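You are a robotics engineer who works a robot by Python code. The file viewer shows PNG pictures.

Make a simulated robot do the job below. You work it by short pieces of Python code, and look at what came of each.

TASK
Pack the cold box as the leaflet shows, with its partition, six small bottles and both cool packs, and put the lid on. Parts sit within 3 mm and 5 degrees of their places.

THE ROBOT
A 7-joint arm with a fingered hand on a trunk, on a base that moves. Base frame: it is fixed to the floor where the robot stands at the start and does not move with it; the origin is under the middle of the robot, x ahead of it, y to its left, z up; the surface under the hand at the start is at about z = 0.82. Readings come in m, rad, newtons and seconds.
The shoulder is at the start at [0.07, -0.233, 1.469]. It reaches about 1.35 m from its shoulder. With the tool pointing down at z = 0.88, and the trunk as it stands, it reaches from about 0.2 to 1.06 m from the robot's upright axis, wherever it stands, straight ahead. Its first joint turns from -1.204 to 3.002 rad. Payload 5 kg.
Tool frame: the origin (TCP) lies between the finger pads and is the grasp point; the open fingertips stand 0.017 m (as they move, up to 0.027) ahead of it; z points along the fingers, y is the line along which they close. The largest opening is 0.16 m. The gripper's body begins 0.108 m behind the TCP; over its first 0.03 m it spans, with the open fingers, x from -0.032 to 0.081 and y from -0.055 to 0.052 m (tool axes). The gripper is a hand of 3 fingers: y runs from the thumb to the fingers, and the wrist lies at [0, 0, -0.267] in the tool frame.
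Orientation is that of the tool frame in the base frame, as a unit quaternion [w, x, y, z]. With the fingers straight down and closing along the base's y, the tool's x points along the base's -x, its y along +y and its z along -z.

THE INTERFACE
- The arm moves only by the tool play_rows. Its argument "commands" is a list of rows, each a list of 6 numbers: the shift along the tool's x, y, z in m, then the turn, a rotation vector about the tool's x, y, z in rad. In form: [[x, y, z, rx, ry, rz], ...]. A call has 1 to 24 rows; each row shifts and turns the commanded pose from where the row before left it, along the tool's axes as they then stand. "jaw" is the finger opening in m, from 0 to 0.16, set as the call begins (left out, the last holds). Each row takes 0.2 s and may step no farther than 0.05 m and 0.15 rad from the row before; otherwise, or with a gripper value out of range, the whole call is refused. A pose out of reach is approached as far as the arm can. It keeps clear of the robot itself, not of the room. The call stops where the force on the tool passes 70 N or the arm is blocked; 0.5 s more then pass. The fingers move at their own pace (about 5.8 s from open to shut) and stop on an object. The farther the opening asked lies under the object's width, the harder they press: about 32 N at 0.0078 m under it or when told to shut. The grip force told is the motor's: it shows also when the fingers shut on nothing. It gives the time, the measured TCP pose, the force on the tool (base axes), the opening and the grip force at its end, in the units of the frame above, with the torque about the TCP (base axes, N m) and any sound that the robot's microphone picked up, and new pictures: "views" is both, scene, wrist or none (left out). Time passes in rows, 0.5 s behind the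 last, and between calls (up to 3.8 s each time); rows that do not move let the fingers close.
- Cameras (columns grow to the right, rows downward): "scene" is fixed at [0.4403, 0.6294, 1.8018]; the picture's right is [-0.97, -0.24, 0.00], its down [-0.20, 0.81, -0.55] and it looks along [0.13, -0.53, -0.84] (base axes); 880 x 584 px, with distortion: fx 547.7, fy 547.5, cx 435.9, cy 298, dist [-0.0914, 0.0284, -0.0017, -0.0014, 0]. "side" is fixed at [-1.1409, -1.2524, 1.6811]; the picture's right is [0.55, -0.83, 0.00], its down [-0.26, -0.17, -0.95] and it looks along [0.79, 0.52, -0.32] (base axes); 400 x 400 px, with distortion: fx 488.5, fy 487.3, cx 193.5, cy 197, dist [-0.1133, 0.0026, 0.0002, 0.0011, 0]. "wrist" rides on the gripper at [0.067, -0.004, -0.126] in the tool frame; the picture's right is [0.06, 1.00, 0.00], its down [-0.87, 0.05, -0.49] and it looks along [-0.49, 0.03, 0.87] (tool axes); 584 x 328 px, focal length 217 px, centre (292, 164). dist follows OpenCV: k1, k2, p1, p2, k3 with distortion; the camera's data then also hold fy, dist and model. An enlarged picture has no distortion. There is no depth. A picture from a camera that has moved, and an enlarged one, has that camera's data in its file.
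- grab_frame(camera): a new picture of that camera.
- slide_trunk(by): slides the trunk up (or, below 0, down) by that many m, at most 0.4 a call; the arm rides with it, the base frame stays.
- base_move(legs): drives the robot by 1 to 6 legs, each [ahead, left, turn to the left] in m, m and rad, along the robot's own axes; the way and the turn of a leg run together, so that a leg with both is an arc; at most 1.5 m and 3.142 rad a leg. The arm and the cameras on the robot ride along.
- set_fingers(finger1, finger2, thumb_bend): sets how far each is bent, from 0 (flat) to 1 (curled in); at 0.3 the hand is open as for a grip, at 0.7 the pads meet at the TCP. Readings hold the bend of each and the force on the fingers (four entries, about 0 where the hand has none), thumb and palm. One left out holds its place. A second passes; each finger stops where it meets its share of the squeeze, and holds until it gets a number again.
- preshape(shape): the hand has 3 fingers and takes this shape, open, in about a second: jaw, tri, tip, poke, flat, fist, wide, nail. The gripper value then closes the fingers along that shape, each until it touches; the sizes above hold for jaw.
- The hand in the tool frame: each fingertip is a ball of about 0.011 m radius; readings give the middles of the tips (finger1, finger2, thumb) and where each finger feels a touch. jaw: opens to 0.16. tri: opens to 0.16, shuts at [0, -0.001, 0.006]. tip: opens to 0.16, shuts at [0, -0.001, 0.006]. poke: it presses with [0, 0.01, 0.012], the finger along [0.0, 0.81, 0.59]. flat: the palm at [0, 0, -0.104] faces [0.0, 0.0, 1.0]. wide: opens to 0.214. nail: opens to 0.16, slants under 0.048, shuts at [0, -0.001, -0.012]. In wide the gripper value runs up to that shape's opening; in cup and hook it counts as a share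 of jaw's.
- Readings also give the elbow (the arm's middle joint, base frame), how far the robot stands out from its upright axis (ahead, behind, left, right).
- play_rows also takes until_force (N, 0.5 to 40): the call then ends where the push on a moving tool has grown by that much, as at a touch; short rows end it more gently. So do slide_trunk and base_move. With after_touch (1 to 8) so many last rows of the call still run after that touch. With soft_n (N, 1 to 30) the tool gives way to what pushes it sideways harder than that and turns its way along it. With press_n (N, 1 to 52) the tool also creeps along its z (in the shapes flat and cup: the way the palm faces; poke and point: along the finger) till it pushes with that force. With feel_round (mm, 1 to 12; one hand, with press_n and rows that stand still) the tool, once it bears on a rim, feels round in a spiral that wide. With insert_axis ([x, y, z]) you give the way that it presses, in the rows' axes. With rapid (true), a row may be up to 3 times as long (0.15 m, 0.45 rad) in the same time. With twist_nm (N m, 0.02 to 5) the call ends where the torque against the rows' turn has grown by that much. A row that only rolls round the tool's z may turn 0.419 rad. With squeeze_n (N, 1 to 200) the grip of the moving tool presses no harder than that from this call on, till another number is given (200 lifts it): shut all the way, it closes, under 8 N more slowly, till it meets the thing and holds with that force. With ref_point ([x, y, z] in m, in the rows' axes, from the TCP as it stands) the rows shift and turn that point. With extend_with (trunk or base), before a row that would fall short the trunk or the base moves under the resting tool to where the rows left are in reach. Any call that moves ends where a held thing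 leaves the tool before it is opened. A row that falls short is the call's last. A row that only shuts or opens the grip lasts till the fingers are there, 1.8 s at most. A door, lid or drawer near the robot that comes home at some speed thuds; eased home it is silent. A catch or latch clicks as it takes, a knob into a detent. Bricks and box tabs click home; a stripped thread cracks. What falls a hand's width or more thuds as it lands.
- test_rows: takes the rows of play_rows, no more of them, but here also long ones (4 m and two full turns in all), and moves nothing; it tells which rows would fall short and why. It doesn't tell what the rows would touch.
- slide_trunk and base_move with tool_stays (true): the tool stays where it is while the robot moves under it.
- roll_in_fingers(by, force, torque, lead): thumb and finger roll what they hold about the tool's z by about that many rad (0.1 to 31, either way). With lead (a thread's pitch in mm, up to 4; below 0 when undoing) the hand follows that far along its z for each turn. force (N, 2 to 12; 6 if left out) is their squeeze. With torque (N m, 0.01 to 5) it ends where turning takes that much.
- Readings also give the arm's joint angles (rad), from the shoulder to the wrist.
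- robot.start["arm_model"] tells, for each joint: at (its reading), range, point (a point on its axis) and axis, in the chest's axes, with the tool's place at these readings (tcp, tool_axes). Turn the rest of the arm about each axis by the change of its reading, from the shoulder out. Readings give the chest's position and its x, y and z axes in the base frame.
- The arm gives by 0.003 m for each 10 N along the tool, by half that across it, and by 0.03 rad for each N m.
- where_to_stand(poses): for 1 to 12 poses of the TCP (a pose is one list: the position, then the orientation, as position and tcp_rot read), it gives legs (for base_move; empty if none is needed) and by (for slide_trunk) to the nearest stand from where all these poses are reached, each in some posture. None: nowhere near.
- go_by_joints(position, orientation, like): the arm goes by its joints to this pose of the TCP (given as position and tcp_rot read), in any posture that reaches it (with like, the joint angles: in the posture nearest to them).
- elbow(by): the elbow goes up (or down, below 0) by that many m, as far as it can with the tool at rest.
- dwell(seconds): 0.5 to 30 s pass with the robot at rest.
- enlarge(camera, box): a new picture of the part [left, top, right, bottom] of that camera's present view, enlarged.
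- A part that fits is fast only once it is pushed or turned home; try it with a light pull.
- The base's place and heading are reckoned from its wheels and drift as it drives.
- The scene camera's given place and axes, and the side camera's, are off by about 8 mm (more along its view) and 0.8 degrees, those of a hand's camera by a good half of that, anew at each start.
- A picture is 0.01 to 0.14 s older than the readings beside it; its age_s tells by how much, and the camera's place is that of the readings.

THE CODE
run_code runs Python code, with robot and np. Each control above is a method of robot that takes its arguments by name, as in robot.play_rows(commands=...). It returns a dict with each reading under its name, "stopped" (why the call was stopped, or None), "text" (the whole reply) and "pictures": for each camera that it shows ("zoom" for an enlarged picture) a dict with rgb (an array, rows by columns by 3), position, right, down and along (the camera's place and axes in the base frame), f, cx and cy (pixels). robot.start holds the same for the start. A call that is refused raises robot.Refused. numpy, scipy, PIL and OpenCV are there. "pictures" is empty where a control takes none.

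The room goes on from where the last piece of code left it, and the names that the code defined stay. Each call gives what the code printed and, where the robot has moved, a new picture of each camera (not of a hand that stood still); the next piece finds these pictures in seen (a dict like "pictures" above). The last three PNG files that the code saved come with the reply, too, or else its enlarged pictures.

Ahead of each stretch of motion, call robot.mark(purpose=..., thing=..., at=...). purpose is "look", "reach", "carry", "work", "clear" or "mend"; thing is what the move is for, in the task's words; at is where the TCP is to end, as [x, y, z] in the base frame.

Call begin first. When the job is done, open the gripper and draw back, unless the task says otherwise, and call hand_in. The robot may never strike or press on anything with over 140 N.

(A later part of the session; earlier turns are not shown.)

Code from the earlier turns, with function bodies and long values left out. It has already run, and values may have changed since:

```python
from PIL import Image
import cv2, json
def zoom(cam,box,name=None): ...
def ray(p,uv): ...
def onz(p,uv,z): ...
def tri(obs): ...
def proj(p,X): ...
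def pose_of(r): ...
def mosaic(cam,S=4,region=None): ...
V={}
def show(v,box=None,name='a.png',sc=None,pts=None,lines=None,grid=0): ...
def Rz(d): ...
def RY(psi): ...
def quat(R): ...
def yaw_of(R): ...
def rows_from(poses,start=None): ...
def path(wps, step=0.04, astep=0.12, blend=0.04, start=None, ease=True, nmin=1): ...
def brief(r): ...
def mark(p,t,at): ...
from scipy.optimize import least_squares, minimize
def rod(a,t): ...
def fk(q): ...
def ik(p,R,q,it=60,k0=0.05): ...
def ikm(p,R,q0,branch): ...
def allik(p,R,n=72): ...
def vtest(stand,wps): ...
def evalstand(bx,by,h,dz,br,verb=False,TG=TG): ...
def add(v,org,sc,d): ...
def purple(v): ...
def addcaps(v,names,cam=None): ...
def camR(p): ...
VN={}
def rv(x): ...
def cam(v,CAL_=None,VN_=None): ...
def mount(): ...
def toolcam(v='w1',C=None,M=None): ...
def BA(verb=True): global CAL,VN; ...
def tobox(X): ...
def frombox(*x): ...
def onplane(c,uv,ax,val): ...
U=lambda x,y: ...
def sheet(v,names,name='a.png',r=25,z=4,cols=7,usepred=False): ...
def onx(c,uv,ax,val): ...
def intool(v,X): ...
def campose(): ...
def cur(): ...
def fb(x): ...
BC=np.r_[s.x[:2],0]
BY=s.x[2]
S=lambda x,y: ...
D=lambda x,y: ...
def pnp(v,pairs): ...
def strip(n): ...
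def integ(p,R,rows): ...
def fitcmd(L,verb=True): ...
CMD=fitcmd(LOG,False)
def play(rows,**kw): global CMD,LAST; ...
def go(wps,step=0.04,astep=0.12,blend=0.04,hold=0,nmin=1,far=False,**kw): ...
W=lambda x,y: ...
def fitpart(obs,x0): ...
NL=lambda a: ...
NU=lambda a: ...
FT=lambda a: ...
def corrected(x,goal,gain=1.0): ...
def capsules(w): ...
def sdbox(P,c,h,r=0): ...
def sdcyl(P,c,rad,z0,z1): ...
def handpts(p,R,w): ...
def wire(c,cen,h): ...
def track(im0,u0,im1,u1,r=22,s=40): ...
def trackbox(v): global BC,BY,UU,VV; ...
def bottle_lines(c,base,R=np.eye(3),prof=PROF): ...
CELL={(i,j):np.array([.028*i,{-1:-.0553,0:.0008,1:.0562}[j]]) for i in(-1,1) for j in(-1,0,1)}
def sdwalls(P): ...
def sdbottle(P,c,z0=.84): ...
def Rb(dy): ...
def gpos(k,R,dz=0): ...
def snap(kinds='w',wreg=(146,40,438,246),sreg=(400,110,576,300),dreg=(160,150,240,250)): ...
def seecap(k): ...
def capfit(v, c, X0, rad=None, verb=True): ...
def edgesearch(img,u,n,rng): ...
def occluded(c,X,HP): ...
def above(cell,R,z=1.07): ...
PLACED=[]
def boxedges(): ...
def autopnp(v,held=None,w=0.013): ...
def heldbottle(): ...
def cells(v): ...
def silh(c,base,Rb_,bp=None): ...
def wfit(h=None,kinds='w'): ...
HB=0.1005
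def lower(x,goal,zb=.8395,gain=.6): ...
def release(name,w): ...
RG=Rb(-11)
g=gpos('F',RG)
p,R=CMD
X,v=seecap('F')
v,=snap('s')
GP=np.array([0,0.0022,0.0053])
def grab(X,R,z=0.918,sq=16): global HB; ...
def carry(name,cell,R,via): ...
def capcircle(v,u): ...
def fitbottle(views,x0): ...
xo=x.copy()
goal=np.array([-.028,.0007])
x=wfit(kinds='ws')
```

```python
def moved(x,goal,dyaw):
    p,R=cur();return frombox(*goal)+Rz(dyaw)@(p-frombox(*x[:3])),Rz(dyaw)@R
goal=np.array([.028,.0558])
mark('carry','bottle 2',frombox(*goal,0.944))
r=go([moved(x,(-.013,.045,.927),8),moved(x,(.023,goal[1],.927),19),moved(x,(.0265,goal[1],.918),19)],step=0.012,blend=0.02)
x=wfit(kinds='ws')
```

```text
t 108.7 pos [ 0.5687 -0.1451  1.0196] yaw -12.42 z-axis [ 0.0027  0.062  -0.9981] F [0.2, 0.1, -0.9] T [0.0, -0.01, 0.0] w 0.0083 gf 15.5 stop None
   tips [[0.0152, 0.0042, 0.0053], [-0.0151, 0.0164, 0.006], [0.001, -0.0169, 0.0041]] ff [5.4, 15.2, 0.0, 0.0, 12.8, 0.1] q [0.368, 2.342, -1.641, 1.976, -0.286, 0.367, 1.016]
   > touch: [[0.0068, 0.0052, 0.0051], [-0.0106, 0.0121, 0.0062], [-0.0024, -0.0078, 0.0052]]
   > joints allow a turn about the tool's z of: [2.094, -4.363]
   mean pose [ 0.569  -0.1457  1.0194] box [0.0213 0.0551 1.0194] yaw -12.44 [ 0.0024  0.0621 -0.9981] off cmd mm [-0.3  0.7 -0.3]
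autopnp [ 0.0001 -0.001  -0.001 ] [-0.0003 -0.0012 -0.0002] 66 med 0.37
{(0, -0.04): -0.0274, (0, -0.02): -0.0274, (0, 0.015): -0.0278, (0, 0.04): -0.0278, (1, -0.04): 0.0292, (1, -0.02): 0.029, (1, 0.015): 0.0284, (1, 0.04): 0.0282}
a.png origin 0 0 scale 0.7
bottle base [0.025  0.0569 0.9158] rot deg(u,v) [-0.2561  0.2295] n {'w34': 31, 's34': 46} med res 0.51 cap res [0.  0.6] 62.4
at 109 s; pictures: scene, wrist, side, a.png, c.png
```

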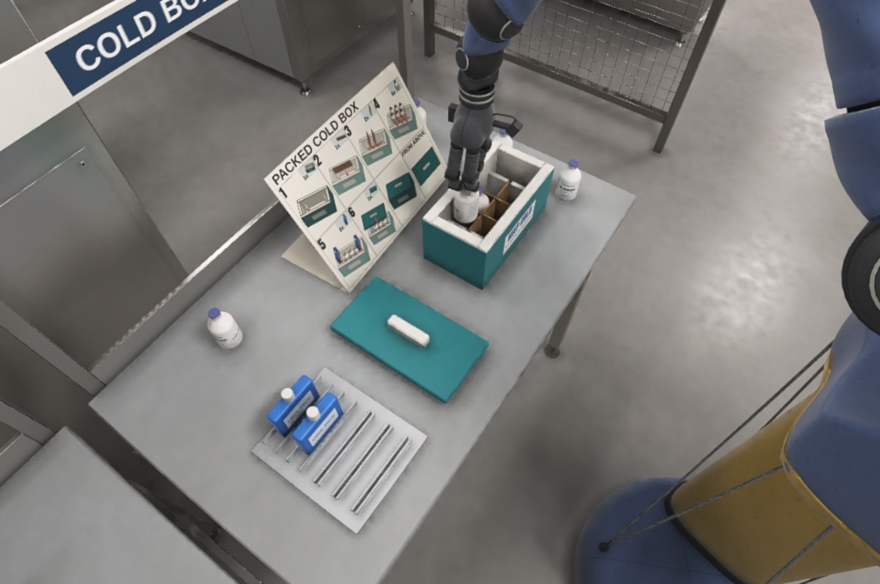

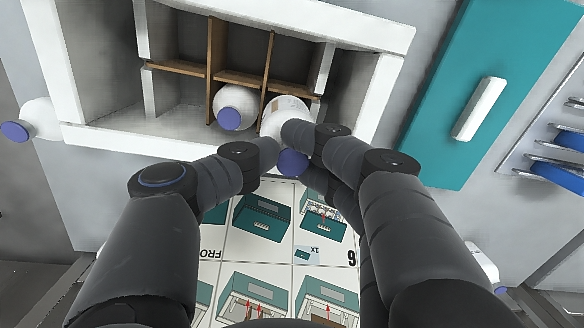

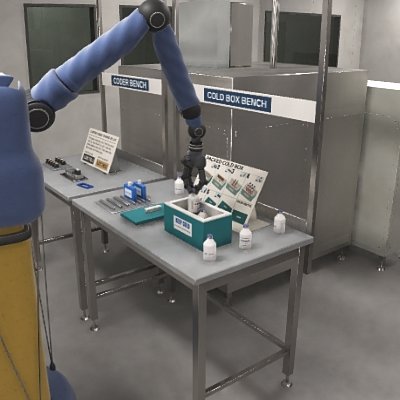

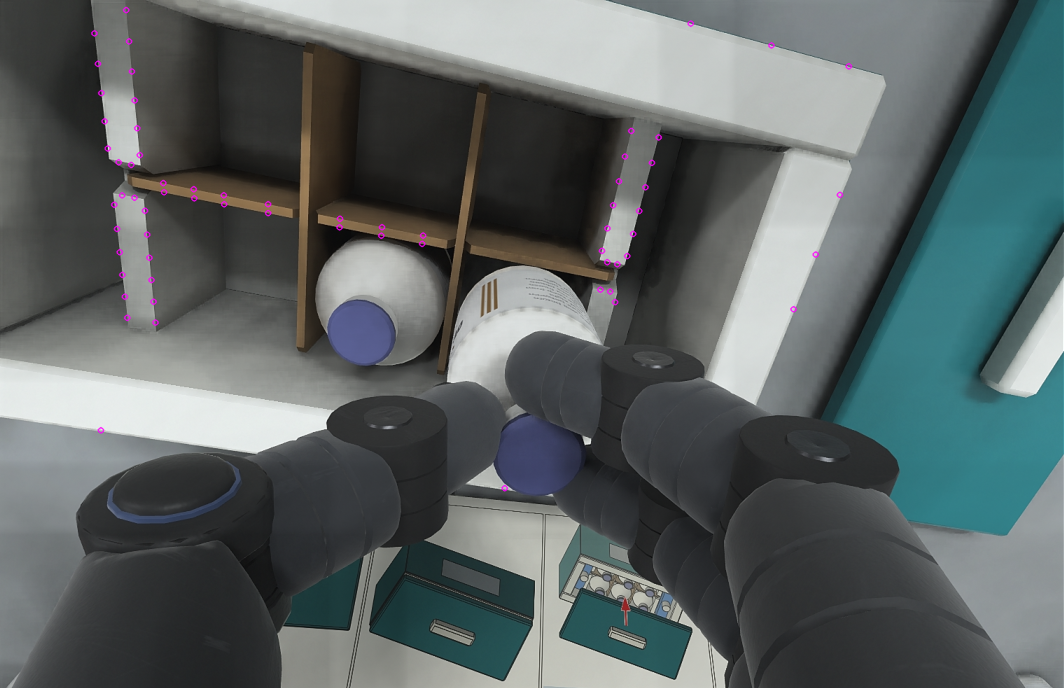

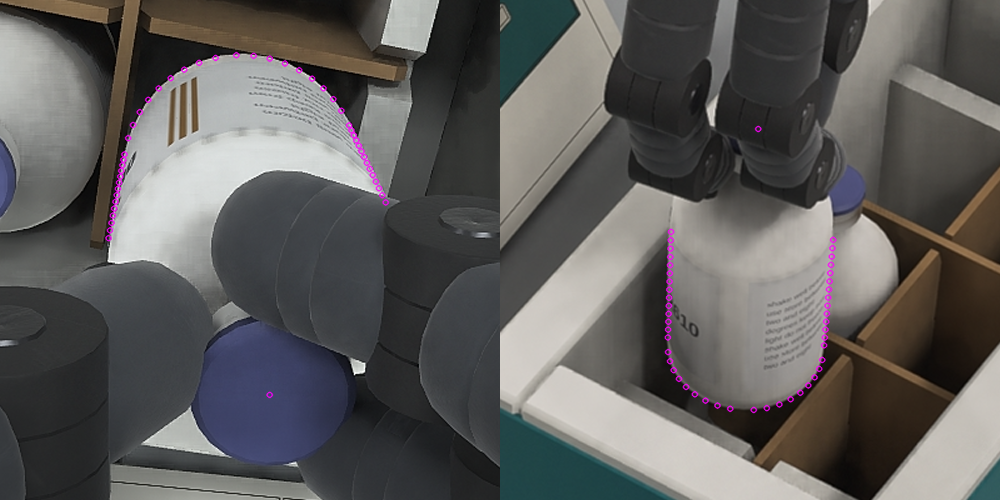

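```python
def go(wps,step=0.04,astep=0.12,blend=0.04,hold=0,nmin=1,far=False,**kw):
    if far: st=CMD
    else:
        m=cur();st=((m[0]+CMD[0])/2,m[1])
    rows=rows_from(path(wps,step,astep,blend,start=st,nmin=nmin),st)+[[0]*6]*hold
    if far:
        k=int(np.ceil(len(rows)/22));ps=path(wps,step,astep,blend,start=st);t=robot.test_rows(commands=rows_from(ps[:-1][::k]+ps[-1:],st))['text']
        if not t.startswith('every'): raise RuntimeError(t)
        print('rows',len(rows))
    return play(rows,**kw)
def onfloor():
    p,R=cur();z=(p+R@GP)[2]-HB;print('base z by readings',round(z,4));return abs(z-.841)<.0028
goal=np.array([.0277,.0558])
r=lower(x,goal,gain=0)
assert onfloor()
release('bottle 2',0.025);PLACED.append((1,1))
vs=snap('ws',wreg=(100,0,480,246));show(vs[0],sc=.7);trackbox(vs[1]);show(vs[1],name='b.png')
```

```text
t 112.3 pos [ 0.5707 -0.1499  0.9439] yaw -12.54 z-axis [ 0.003   0.064  -0.9979] F [-0.2, 0.1, -0.9] T [0.02, 0.0, 0.03] w 0.0083 gf 15.8 stop None
   tips [[0.0152, 0.0042, 0.0053], [-0.0151, 0.0164, 0.006], [0.001, -0.0169, 0.0041]] ff [5.5, 15.2, 0.1, 0.0, 12.7, 0.0] q [0.401, 2.22, -1.714, 1.925, -0.248, 0.288, 1.012]
   > touch: [[0.0073, 0.005, 0.0047], [-0.0106, 0.0119, 0.0062], [-0.0019, -0.0078, 0.0049]]
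   > joints allow a turn about the tool's z of: [2.269, -4.363]
   mean pose [ 0.5717 -0.1497  0.944 ] box [0.0252 0.0522 0.944 ] yaw -12.50 [ 0.0034  0.0636 -0.998 ] off cmd mm [ 0.2 -1.6  0.8]
base z by readings 0.8402
t 113.7 pos [ 0.5719 -0.1497  0.9446] yaw -12.42 z-axis [ 0.0025  0.06   -0.9982] F [-0.4, -0.3, -0.3] T [-0.04, 0.03, 0.01] w 0.0243 gf 0.0 stop None
   tips [[0.0155, 0.0224, 0.0067], [-0.0151, 0.0241, 0.0073], [0.0008, -0.0252, 0.0053]] ff [0.0, 0.2, 0.0, 0.0, 0.4, 0.1] q [0.401, 2.22, -1.712, 1.925, -0.248, 0.288, 1.012]
   > mean force: [-0.03, 0.34, -0.32]
   > touch: [-, -, [0.0008, -0.0427, -0.0043]]
   > joints allow a turn about the tool's z of: [2.269, -4.363]
   mean pose [ 0.5721 -0.1495  0.9444] box [0.0255 0.0526 0.9444] yaw -12.43 [ 0.0038  0.0613 -0.9981] off cmd mm [ 0.6 -1.3  1.2]
a.png origin 0 0 scale 0.7
box [  0.5299  -0.1899 -20.392 ] moved [ 1.3 -0.8] 0.26 ['bFL', 'bFR', 'bBL', 'kTL', 'kTR', 'kBL', 'kBR'] 0.4
b.png origin 0 0 scale 1.0526315789473684
at 114 s; pictures: scene, wrist, side, a.png, b.png
```

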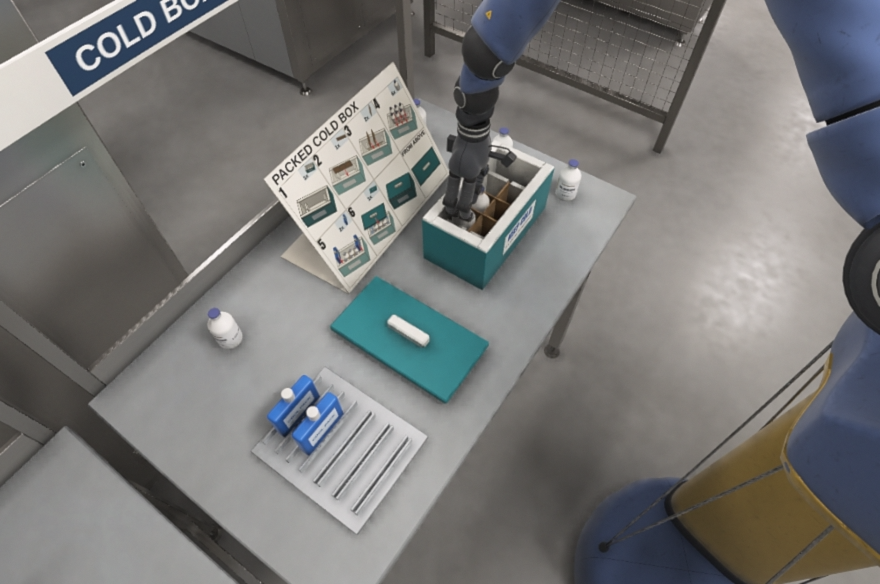

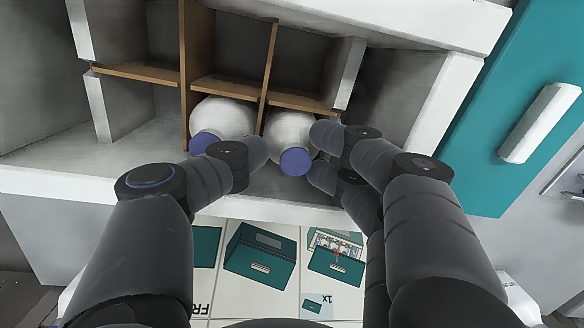

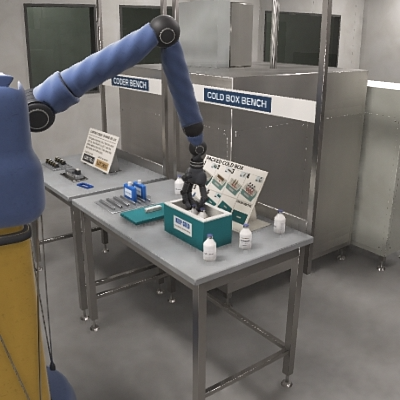

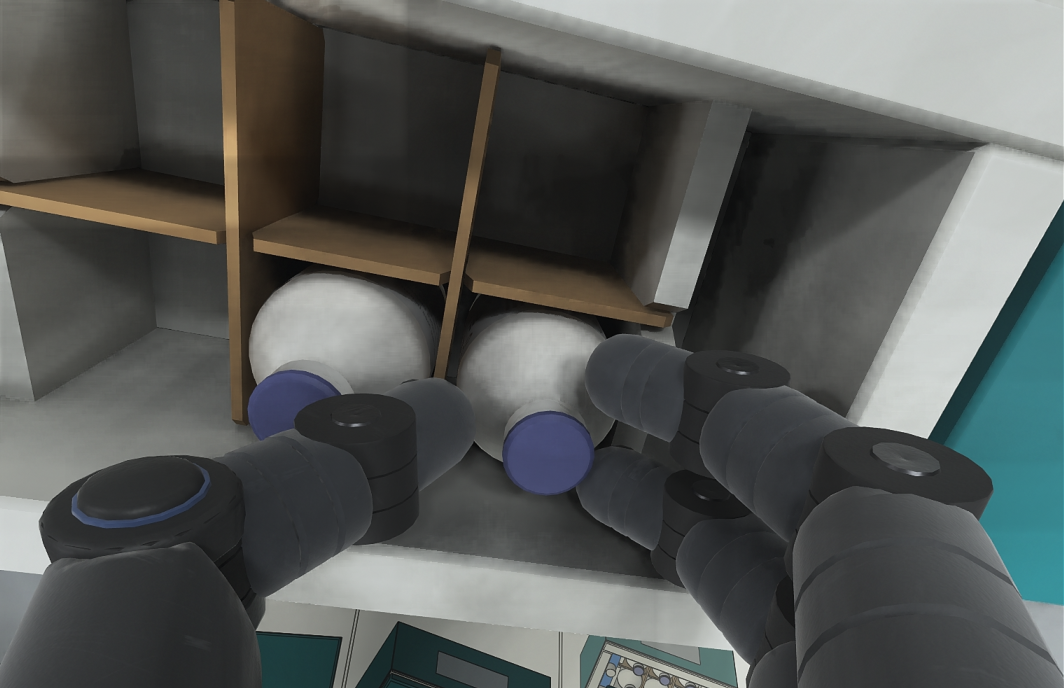

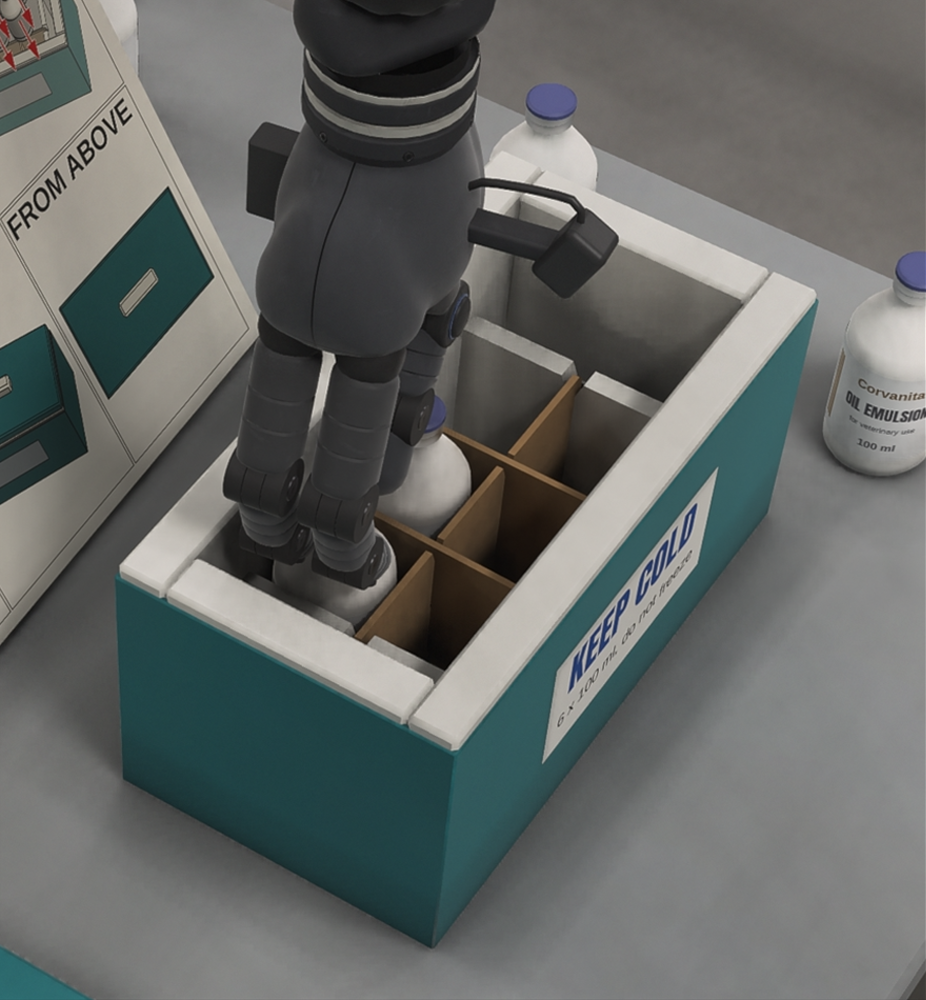

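```python
def rise(h=0.045):
    p,R=CMD;play(rows_from(path([(p+[0,0,h],R)],step=0.02,start=CMD),CMD))
rise()
RG=Rb(-11);g=gpos('E',RG);p,R=CMD
mark('reach','bottle 3',g)
go([(frombox(0.05,0.15,1.012),R),(frombox(0.13,0.42,1.015),RG),(g+[0,0,0.08],RG),(g+[0,0,0.028],RG)],step=0.036,blend=0.04,far=True,jaw=0.036)
X,v=seecap('E')
```

```text
t 115.0 pos [ 0.5722 -0.1484  0.9886] yaw -12.42 z-axis [ 0.0025  0.06   -0.9982] F [0.3, 0.5, 0.3] T [0.01, -0.02, -0.02] w 0.0241 gf 0.1 stop None
   tips [[0.0155, 0.0224, 0.0067], [-0.0151, 0.0237, 0.0067], [0.0008, -0.0252, 0.0053]] ff [0.1, 0.1, 0.0, 0.0, 0.1, 0.1] q [0.384, 2.29, -1.67, 1.95, -0.274, 0.335, 1.012]
   > joints allow a turn about the tool's z of: [2.094, -4.363]
   mean pose [ 0.5726 -0.1485  0.9883] box [0.0256 0.0537 0.9883] yaw -12.47 [ 0.0035  0.0611 -0.9981] off cmd mm [ 1.1 -0.4  0.2]
rows 19
t 120.4 pos [0.9817 0.2105 0.951 ] yaw -31.21 z-axis [ 0.0218  0.0334 -0.9992] F [0.2, 0.1, 0.3] T [-0.01, -0.01, -0.01] w 0.0337 gf 0.0 stop None
   tips [[0.0151, 0.0279, 0.0064], [-0.0144, 0.0278, 0.0076], [0.0006, -0.0295, 0.0054]] ff [0.0, 0.0, 0.0, 0.0, 0.0, 0.1] q [-0.86, 2.025, -0.086, 1.14, -0.653, 0.63, 1.59]
   > joints allow a turn about the tool's z of: [1.745, -5.411]
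   mean pose [0.9818 0.2102 0.9512] box [0.2842 0.5325 0.9512] yaw -31.21 [ 0.0211  0.0322 -0.9993] off cmd mm [ 0.1 -0.6 -1.5]
cap E [0.9826 0.2124 0.9233] vs map mm [-0.4 -0.5  0. ] [  115   110 10012]
a.png origin 0 0 scale 0.9
at 120 s; pictures: scene, wrist, side, a.png
```

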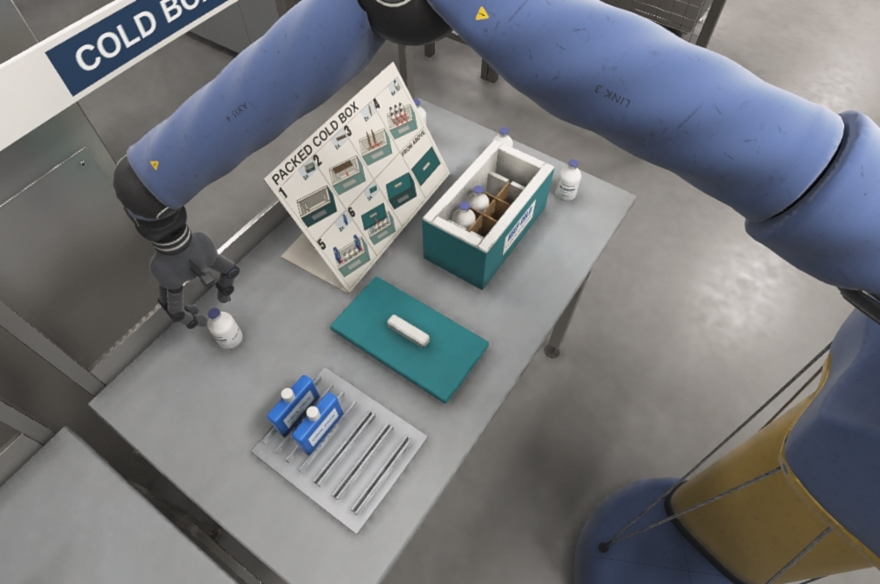

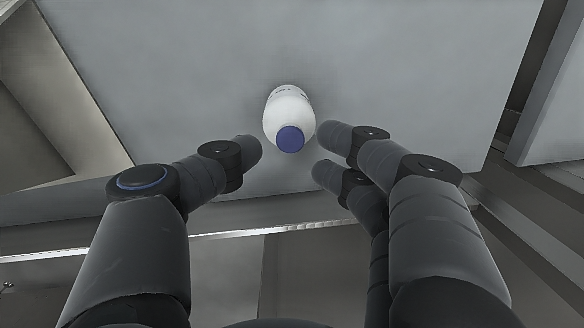

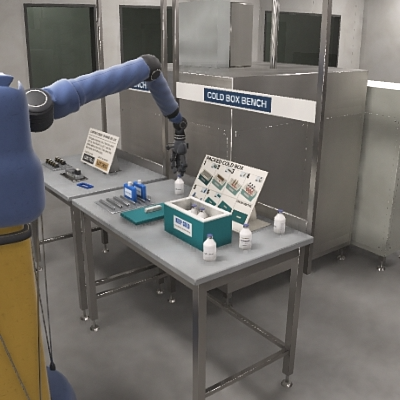

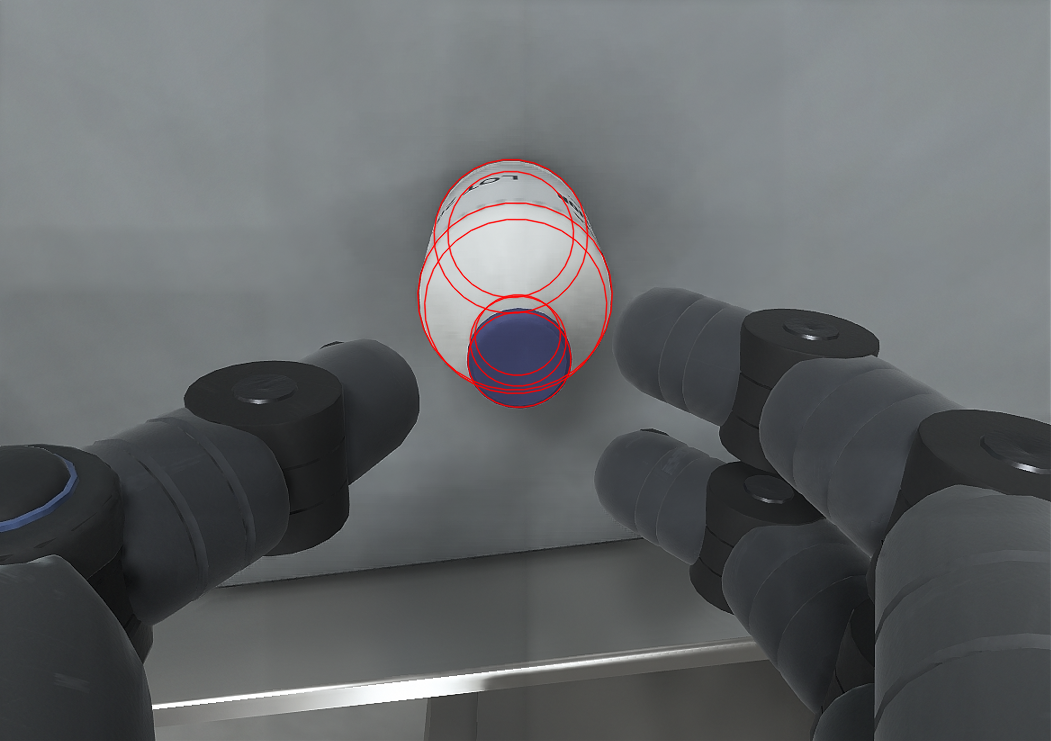

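```python
def grab(X,R,z=0.918,sq=16,bias=0.0):
    global HB
    G=GP+[bias,0,0];pc,Rc_=campose();p,Rm=cur();t=np.r_[X[:2],z]-R@G;t[:2]+=(p-pc)[:2]
    r=go([(t,Rm)],step=0.01)
    assert np.linalg.norm(r['contact_force'])<3
    v,=snap('w',wreg=(220,110,366,192));c=cam(v);uc,rc=capcircle(v,proj(c,X));X2=onz(c,uc,.9233);pc,Rc_=campose()
    e=X2-(pc+Rc_@G);e[2]=0;e=Rc_.T@e;print('cap in tool',Rc_.T@(X2-pc),'err mm',(e*1000).round(1),uc+[296,280],rc)
    if abs(e[0])>0.0013 or abs(e[1])>0.002: play([[*map(float,e),0,0,0]],jaw=0.027)
    r=play([[0]*6]*2,jaw=0.0,squeeze_n=sq)
    p,Rm=cur();HB=(p+Rm@GP)[2]-.82;print('HB',HB);ff=r['finger forces']
    assert min(ff[0],ff[1],ff[4])>3 and 0.008<r['gripper_width']<0.02 and HB<0.1015
    asym=r['fingertips'][0][1]-r['fingertips'][1][1];print('asym',asym);return asym
asym=grab(X,RG,bias=0.0004)
assert -0.004<asym<0.009
carry('bottle 3',(-1,0),RG,[(0.12,0.44,1.075),(0.03,0.22,1.08)])
x=wfit(kinds='wsd')
```

```text
t 121.5 pos [0.9805 0.2115 0.9236] yaw -31.21 z-axis [ 0.0212  0.0314 -0.9993] F [-0.1, -0.2, 0.9] T [-0.05, 0.01, -0.01] w 0.0337 gf 0.1 stop None
   tips [[0.0151, 0.0279, 0.0064], [-0.0144, 0.0278, 0.0076], [0.0006, -0.0295, 0.0054]] ff [0.0, 0.0, 0.0, 0.1, 0.0, 0.0] q [-0.927, 2.016, -0.045, 1.129, -0.625, 0.616, 1.604]
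   > joints allow a turn about the tool's z of: [1.571, -5.411]
   mean pose [0.9814 0.2115 0.9236] box [0.2834 0.5336 0.9236] yaw -31.16 [ 0.0214  0.0308 -0.9993] off cmd mm [-0.   0.7 -0.4]
cap in tool [-0.0018  0.0029  0.0004] err mm [-2.2  0.5  0. ] [582.709  475.5448] 66.38584899902344
t 122.1 pos [0.9836 0.2107 0.9221] yaw -31.10 z-axis [ 0.0193  0.032  -0.9993] F [-0.2, -0.2, 0.1] T [-0.03, -0.05, 0.01] w 0.0272 gf 0.0 stop None
   tips [[0.0152, 0.0235, 0.0057], [-0.0148, 0.0231, 0.0062], [0.0, -0.0236, 0.0036]] ff [0.0, 0.0, 0.0, 0.0, 0.0, 0.0] q [-0.934, 2.016, -0.042, 1.122, -0.621, 0.621, 1.604]
   > joints allow a turn about the tool's z of: [1.571, -5.411]
   mean pose [0.9833 0.2106 0.9225] box [0.2854 0.5334 0.9225] yaw -31.08 [ 0.0195  0.0325 -0.9993] off cmd mm [-0.3  0.5 -1.5]
t 124.0 pos [0.9832 0.2103 0.9241] yaw -31.21 z-axis [ 0.0193  0.032  -0.9993] F [0.2, -0.4, -0.2] T [0.01, 0.0, 0.02] w 0.0111 gf 16.2 stop None
   tips [[0.0151, 0.0157, 0.0058], [-0.0153, 0.0155, 0.0064], [-0.0005, -0.0157, 0.0042]] ff [9.1, 7.5, 0.0, 0.0, 13.6, 0.1] q [-0.929, 2.016, -0.044, 1.124, -0.623, 0.621, 1.602]
   > mean force: [-0.03, -0.08, 0.14]
   > touch: [[0.0091, 0.0117, 0.006], [-0.0093, 0.0111, 0.0049], [0.0001, -0.0077, 0.005]]
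   > joints allow a turn about the tool's z of: [1.571, -5.411]
   mean pose [0.9827 0.2105 0.9241] box [0.2849 0.5332 0.9241] yaw -31.18 [ 0.0193  0.0322 -0.9993] off cmd mm [-0.8  0.5  0.1]
HB 0.09883776382148035
asym 0.0001999999999999988
rows 25
t 130.8 pos [ 0.5019 -0.1809  1.0749] yaw -31.21 z-axis [ 0.0198  0.0339 -0.9992] F [0.1, 0.2, -0.6] T [-0.03, 0.0, 0.02] w 0.0106 gf 15.9 stop None
   tips [[0.0151, 0.0157, 0.0058], [-0.0153, 0.0155, 0.0064], [0.0001, -0.0159, 0.0046]] ff [9.1, 7.3, 0.0, 0.1, 13.2, 0.0] q [0.431, 2.499, -1.719, 2.077, -0.319, 0.36, 1.25]
   > touch: [[0.0084, 0.0114, 0.006], [-0.0091, 0.0107, 0.0067], [-0.0001, -0.0067, 0.0048]]
   > joints allow a turn about the tool's z of: [1.92, -4.538]
   mean pose [ 0.5025 -0.1798  1.0747] box [-0.0292 -0.      1.0747] yaw -31.15 [ 0.0204  0.0339 -0.9992] off cmd mm [-0.  -1.3  2.7]
autopnp [-0.0016 -0.0044 -0.0029] [-0.0003 -0.0141 -0.0003] 66 med 0.39
{(0, -0.04): -0.0272, (1, -0.04): 0.029}
a.png origin 0 0 scale 0.7
bottle base [-0.029   0.0007  0.972 ] rot deg(u,v) [-0.5204 -1.1645] n {'w38': 41, 's38': 31, 'd38': 45} med res 0.4 cap res [-0.   0.2] 66.8
at 131 s; pictures: scene, wrist, side, a.png, c.png
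```

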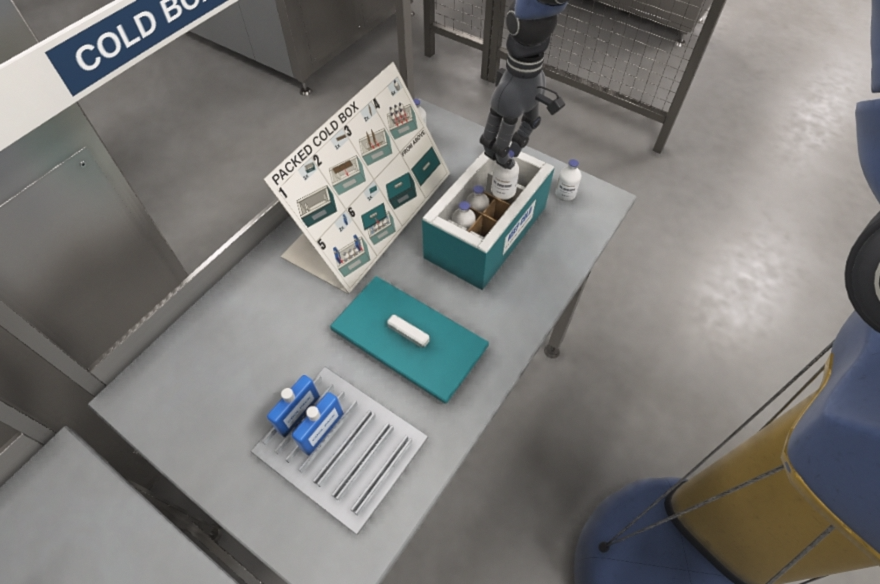

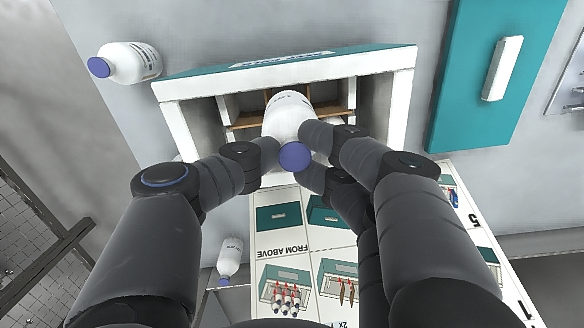

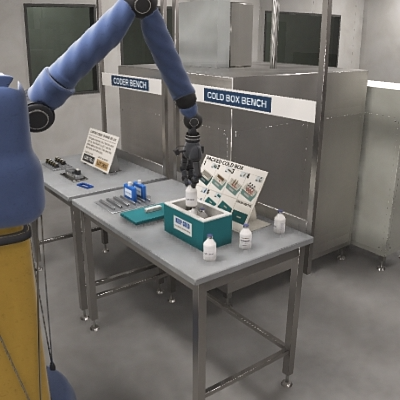

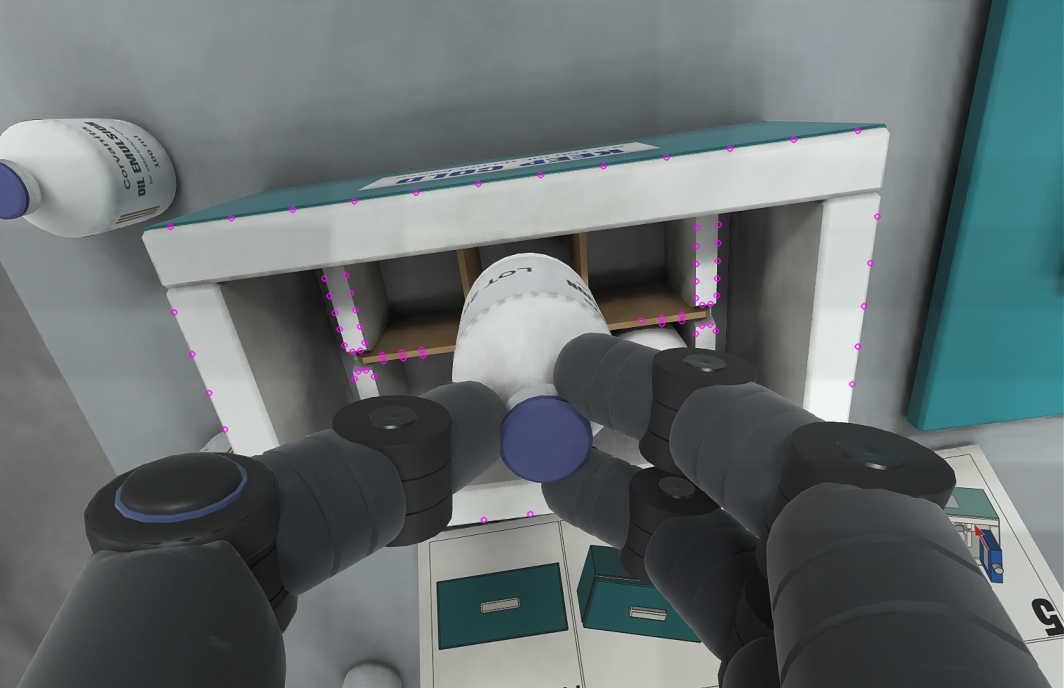

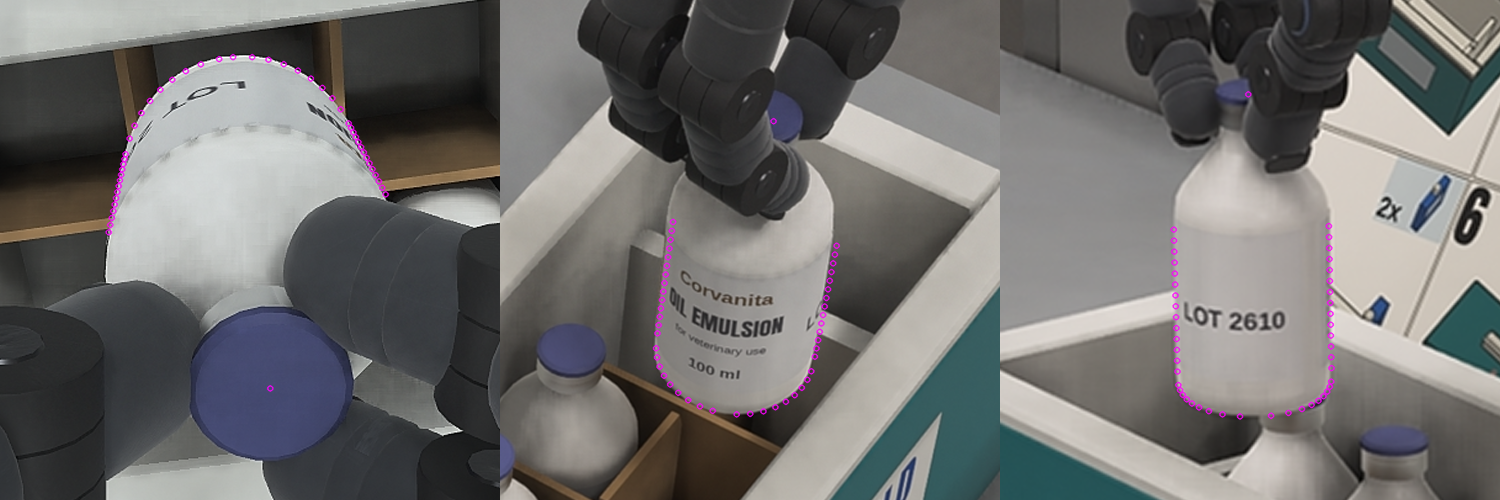

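```python
import inspect
def boxedges():
    E=[]
    for s in(-1,1):
        for vv in(.0819,.092):
            for t in(-1,1): E+=[((t*u,s*vv,.91),(1,0,0)) for u in np.linspace(.009,.05,6)]
        for t in(-1,1): E+=[((t*.0053,s*vv,.91),(0,1,0)) for vv in(.085,.089)]
        E+=[((s*.0015,vv,.91),(0,1,0)) for vv in(-.075,-.065,-.055,-.04,-.015,0,.015,.04,.055,.065,.075)]
        E+=[((u,s*.142,.952),(1,0,0)) for u in np.linspace(-.045,.045,6)]
        E+=[((s*.076,vv,.9513),(0,1,0)) for vv in np.linspace(-.13,.13,8)]
    return [(np.array(a),np.array(b)) for a,b in E]
def autopnp(v,held=None,w=0.013):
    p,R=V[v]['tcp'],V[v]['R'];C=capsules(w);HP=np.c_[p+C[:,:3]@R.T,C[:,3]]
    if held is not None: HP=np.r_[HP,held]
    img=V[v]['rgb'].astype(np.float32);n0=np.r_[Rz(BY)@[.0003,-.002,-.0015],0,0,0];n=n0.copy()
    for rng in (9,6,4,3):
        c=cam(v,None,{v:n});E=[]
        for a,b in boxedges():
            X=frombox(*a)
            if occluded(c,X,HP): continue
            d=c['position']-X;d/=np.linalg.norm(d);Q=(X+np.outer(np.linspace(.004,.12,60),d)-BC)@Rz(BY)
            if sdwalls(Q).min()<0.0005 or any(sdbottle(Q,CELL[k]).min()<0.001 for k in PLACED): continue
            u=proj(c,X);t=proj(c,frombox(*(a+b*.001)))-u;t/=np.linalg.norm(t);nn=np.array([-t[1],t[0]]);e=edgesearch(img,u,nn,rng)
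            if e is not None: E.append((X,nn,e[0]))
        def f(n):
            c=cam(v,None,{v:n});r=np.array([(proj(c,X)-u)@nn for X,nn,u in E]);k=rng/3
            return np.r_[np.sign(r)*k*np.sqrt(np.log1p((r/k)**2)),(n-n0)/np.r_[[.002]*3,[.0007]*3]]
        s=least_squares(f,n,x_scale=1e-3);n=s.x
    VN[v]=n;print('autopnp',Rz(BY).T@n[:3],n[3:],len(E),'med',np.median(np.abs(s.fun)).round(2));return [proj(cam(v),e[0]) for e in E]
xo=x.copy();x=wfit(kinds='wsd');assert np.abs(x-xo)[:2].max()<0.002
goal=np.array([-.0278,.0008])
r=go([corrected(x,(*goal,.958),.8),corrected(x,(*goal,.917),.8)],step=0.011,blend=0.004)
x=wfit(kinds='ws')
```

```text
autopnp [ 0.0005 -0.0035 -0.0027] [-0.0001 -0.0002 -0.0003] 54 med 0.43
{(0, -0.04): -0.0272, (1, -0.04): 0.0292}
a.png origin 0 0 scale 0.7
bottle base [-0.0285  0.0011  0.9723] rot deg(u,v) [-0.8501 -0.2965] n {'w39': 37, 's39': 45, 'd39': 44} med res 0.51 cap res [ 0.3 -0.1] 66.8
t 132.3 pos [ 0.5031 -0.1816  1.0202] yaw -31.22 z-axis [ 0.0181  0.0427 -0.9989] F [-0.3, -0.5, -1.3] T [-0.02, 0.03, 0.01] w 0.0106 gf 16.0 stop None
   tips [[0.0151, 0.0157, 0.0058], [-0.0153, 0.0155, 0.0064], [0.0001, -0.0159, 0.0046]] ff [8.9, 7.4, 0.1, 0.0, 13.2, 0.0] q [0.469, 2.412, -1.777, 2.049, -0.297, 0.298, 1.243]
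   > touch: [[0.0096, 0.0118, 0.0061], [-0.0097, 0.0097, 0.0058], [-0.001, -0.0067, 0.0046]]
   > joints allow a turn about the tool's z of: [1.92, -4.538]
   mean pose [ 0.5037 -0.1816  1.0202] box [-0.0274 -0.0013  1.0202] yaw -31.24 [ 0.0183  0.0431 -0.9989] off cmd mm [ 0.7 -0.7  2.2]
autopnp [-0.0001 -0.0025 -0.0022] [-0.0001  0.      0.0005] 32 med 0.29
{(1, 0.04): 0.0272}
a.png origin 0 0 scale 0.7
bottle base [-0.0277  0.0006  0.9188] rot deg(u,v) [-0.2385  0.9385] n {'w40': 22, 's40': 32} med res 0.36 cap res [-0.2 -0.3] 74.5
at 132 s; pictures: scene, wrist, side, a.png, c.png
```

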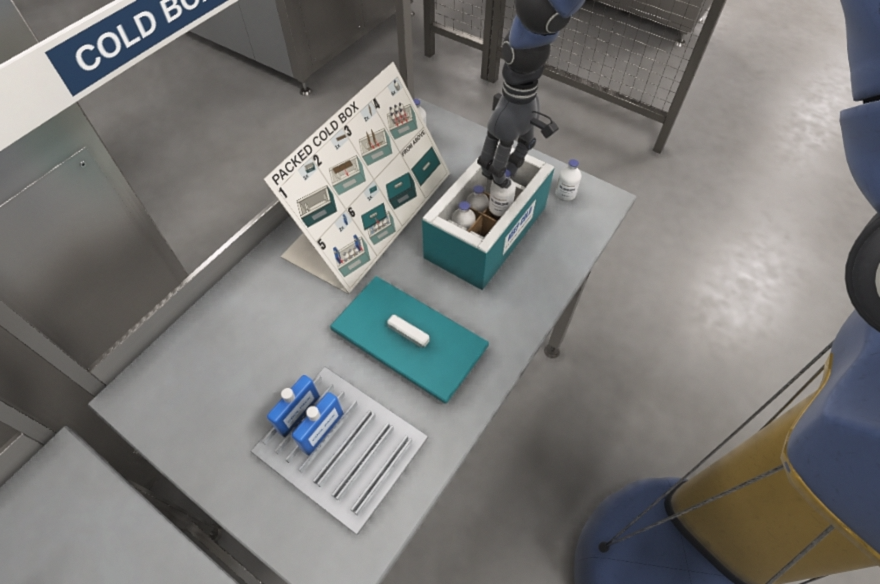

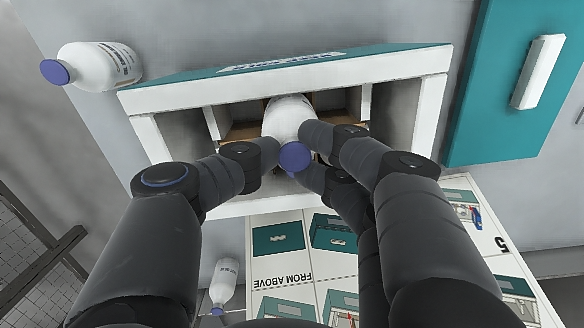

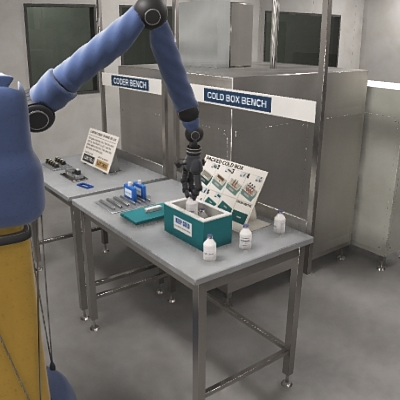

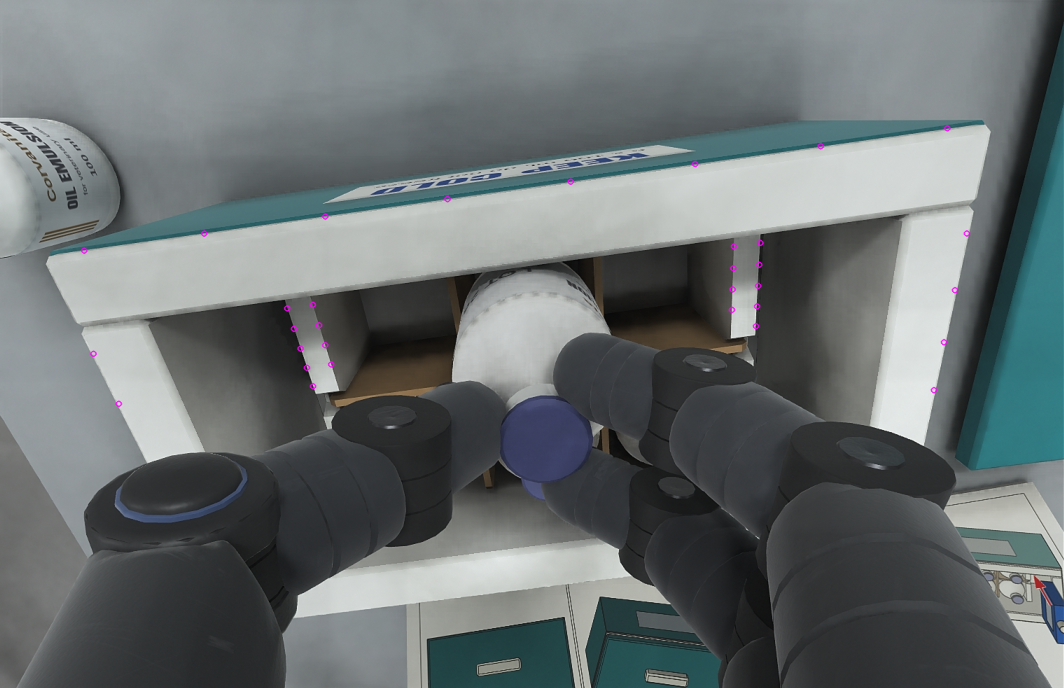

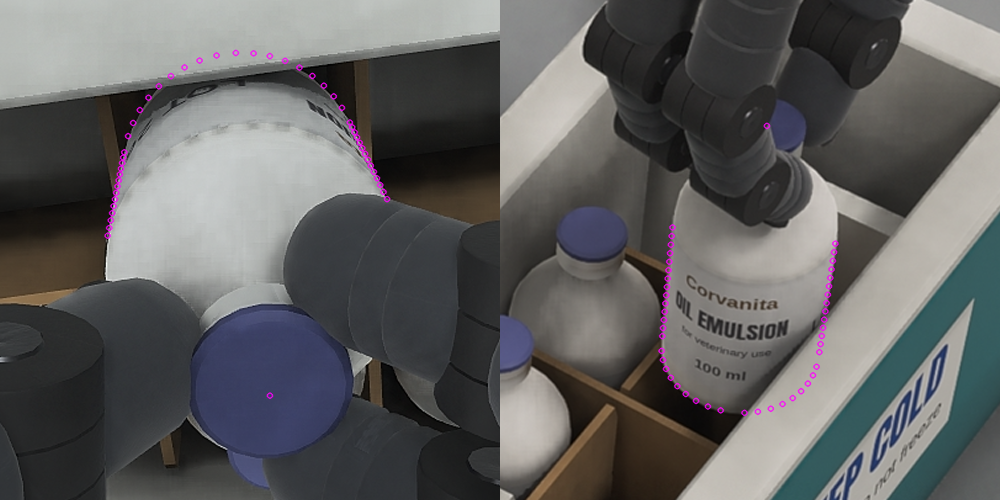

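```python
r=lower(x,goal,gain=0)
def onfloor():
    p,R=cur();z=(p+R@GP)[2]-HB;print('base z by readings',round(z,4));return .8365<z<.8435
assert onfloor()
release('bottle 3',0.028);PLACED.append((-1,0))
for k in 'AB':
    for dy in (-40,-25,-11,0,11,25,40):
        R=Rb(dy);P,rad=handpts(gpos(k,R,-.002),R,0.036);print(k,dy,round((sdwalls(P)-rad).min()*1000,1),end=' | ')
    print()
vs=snap('s');trackbox(vs[0]);show(vs[0],name='b.png')
```

```text
t 136.3 pos [ 0.5047 -0.1816  0.9436] yaw -31.22 z-axis [ 0.0181  0.0427 -0.9989] F [-0.4, -0.4, 0.1] T [-0.01, 0.03, 0.0] w 0.0106 gf 15.8 stop stopped in row 15: the force on the tool changed by as much as was asked; the commanded pose now lies on the row's line, as far along as the tool got
   tips [[0.0151, 0.0157, 0.0058], [-0.0153, 0.0155, 0.0064], [0.0001, -0.0159, 0.0046]] ff [9.2, 7.4, 0.0, 0.0, 13.5, 0.1] q [0.522, 2.285, -1.864, 2.005, -0.253, 0.208, 1.243]
   > touch: [[0.0092, 0.0107, 0.0062], [-0.0088, 0.0094, 0.0057], [0.0003, -0.0068, 0.0049]]
   > joints allow a turn about the tool's z of: [1.92, -4.538]
   > stopped in row 15: the force on the tool changed by as much as was asked; the commanded pose now lies on the row's line, as far along as the tool got
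   mean pose [ 0.5045 -0.1821  0.9428] box [-0.0265 -0.0016  0.9428] yaw -31.21 [ 0.018   0.0431 -0.9989] off cmd mm [ 0.9 -1.4  2.9]
   CMD reset
base z by readings 0.8387
t 137.5 pos [ 0.5046 -0.1815  0.9438] yaw -31.22 z-axis [ 0.0181  0.0427 -0.9989] F [0.0, -0.5, 0.6] T [-0.01, 0.02, 0.02] w 0.0276 gf 0.1 stop None
   tips [[0.0145, 0.0242, 0.0051], [-0.0141, 0.0238, 0.0064], [-0.0003, -0.0258, 0.0053]] ff [0.1, 0.1, 0.0, 0.1, 0.0, 0.0] q [0.522, 2.285, -1.864, 2.005, -0.255, 0.208, 1.243]
   > mean force: [-0.23, 0.07, -0.06]
   > joints allow a turn about the tool's z of: [1.92, -4.538]
   mean pose [ 0.5044 -0.1821  0.943 ] box [-0.0266 -0.0015  0.943 ] yaw -31.21 [ 0.0181  0.043  -0.9989] off cmd mm [-0.1  0.1  0.2]
A -40 8.2 | A -25 8.5 | A -11 9.8 | A 0 6.7 | A 11 9.0 | A 25 19.9 | A 40 32.1 | 
B -40 29.1 | B -25 16.7 | B -11 9.5 | B 0 9.8 | B 11 13.5 | B 25 8.9 | B 40 11.6 | 
box [  0.5299  -0.1899 -20.3913] moved [ 1.4 -0.8] 0.26 ['bFL', 'bFR', 'bBL', 'kTL', 'kTR', 'kBL', 'kBR'] 0.3
b.png origin 0 0 scale 1.0526315789473684
at 138 s; pictures: scene, wrist, side, b.png
```

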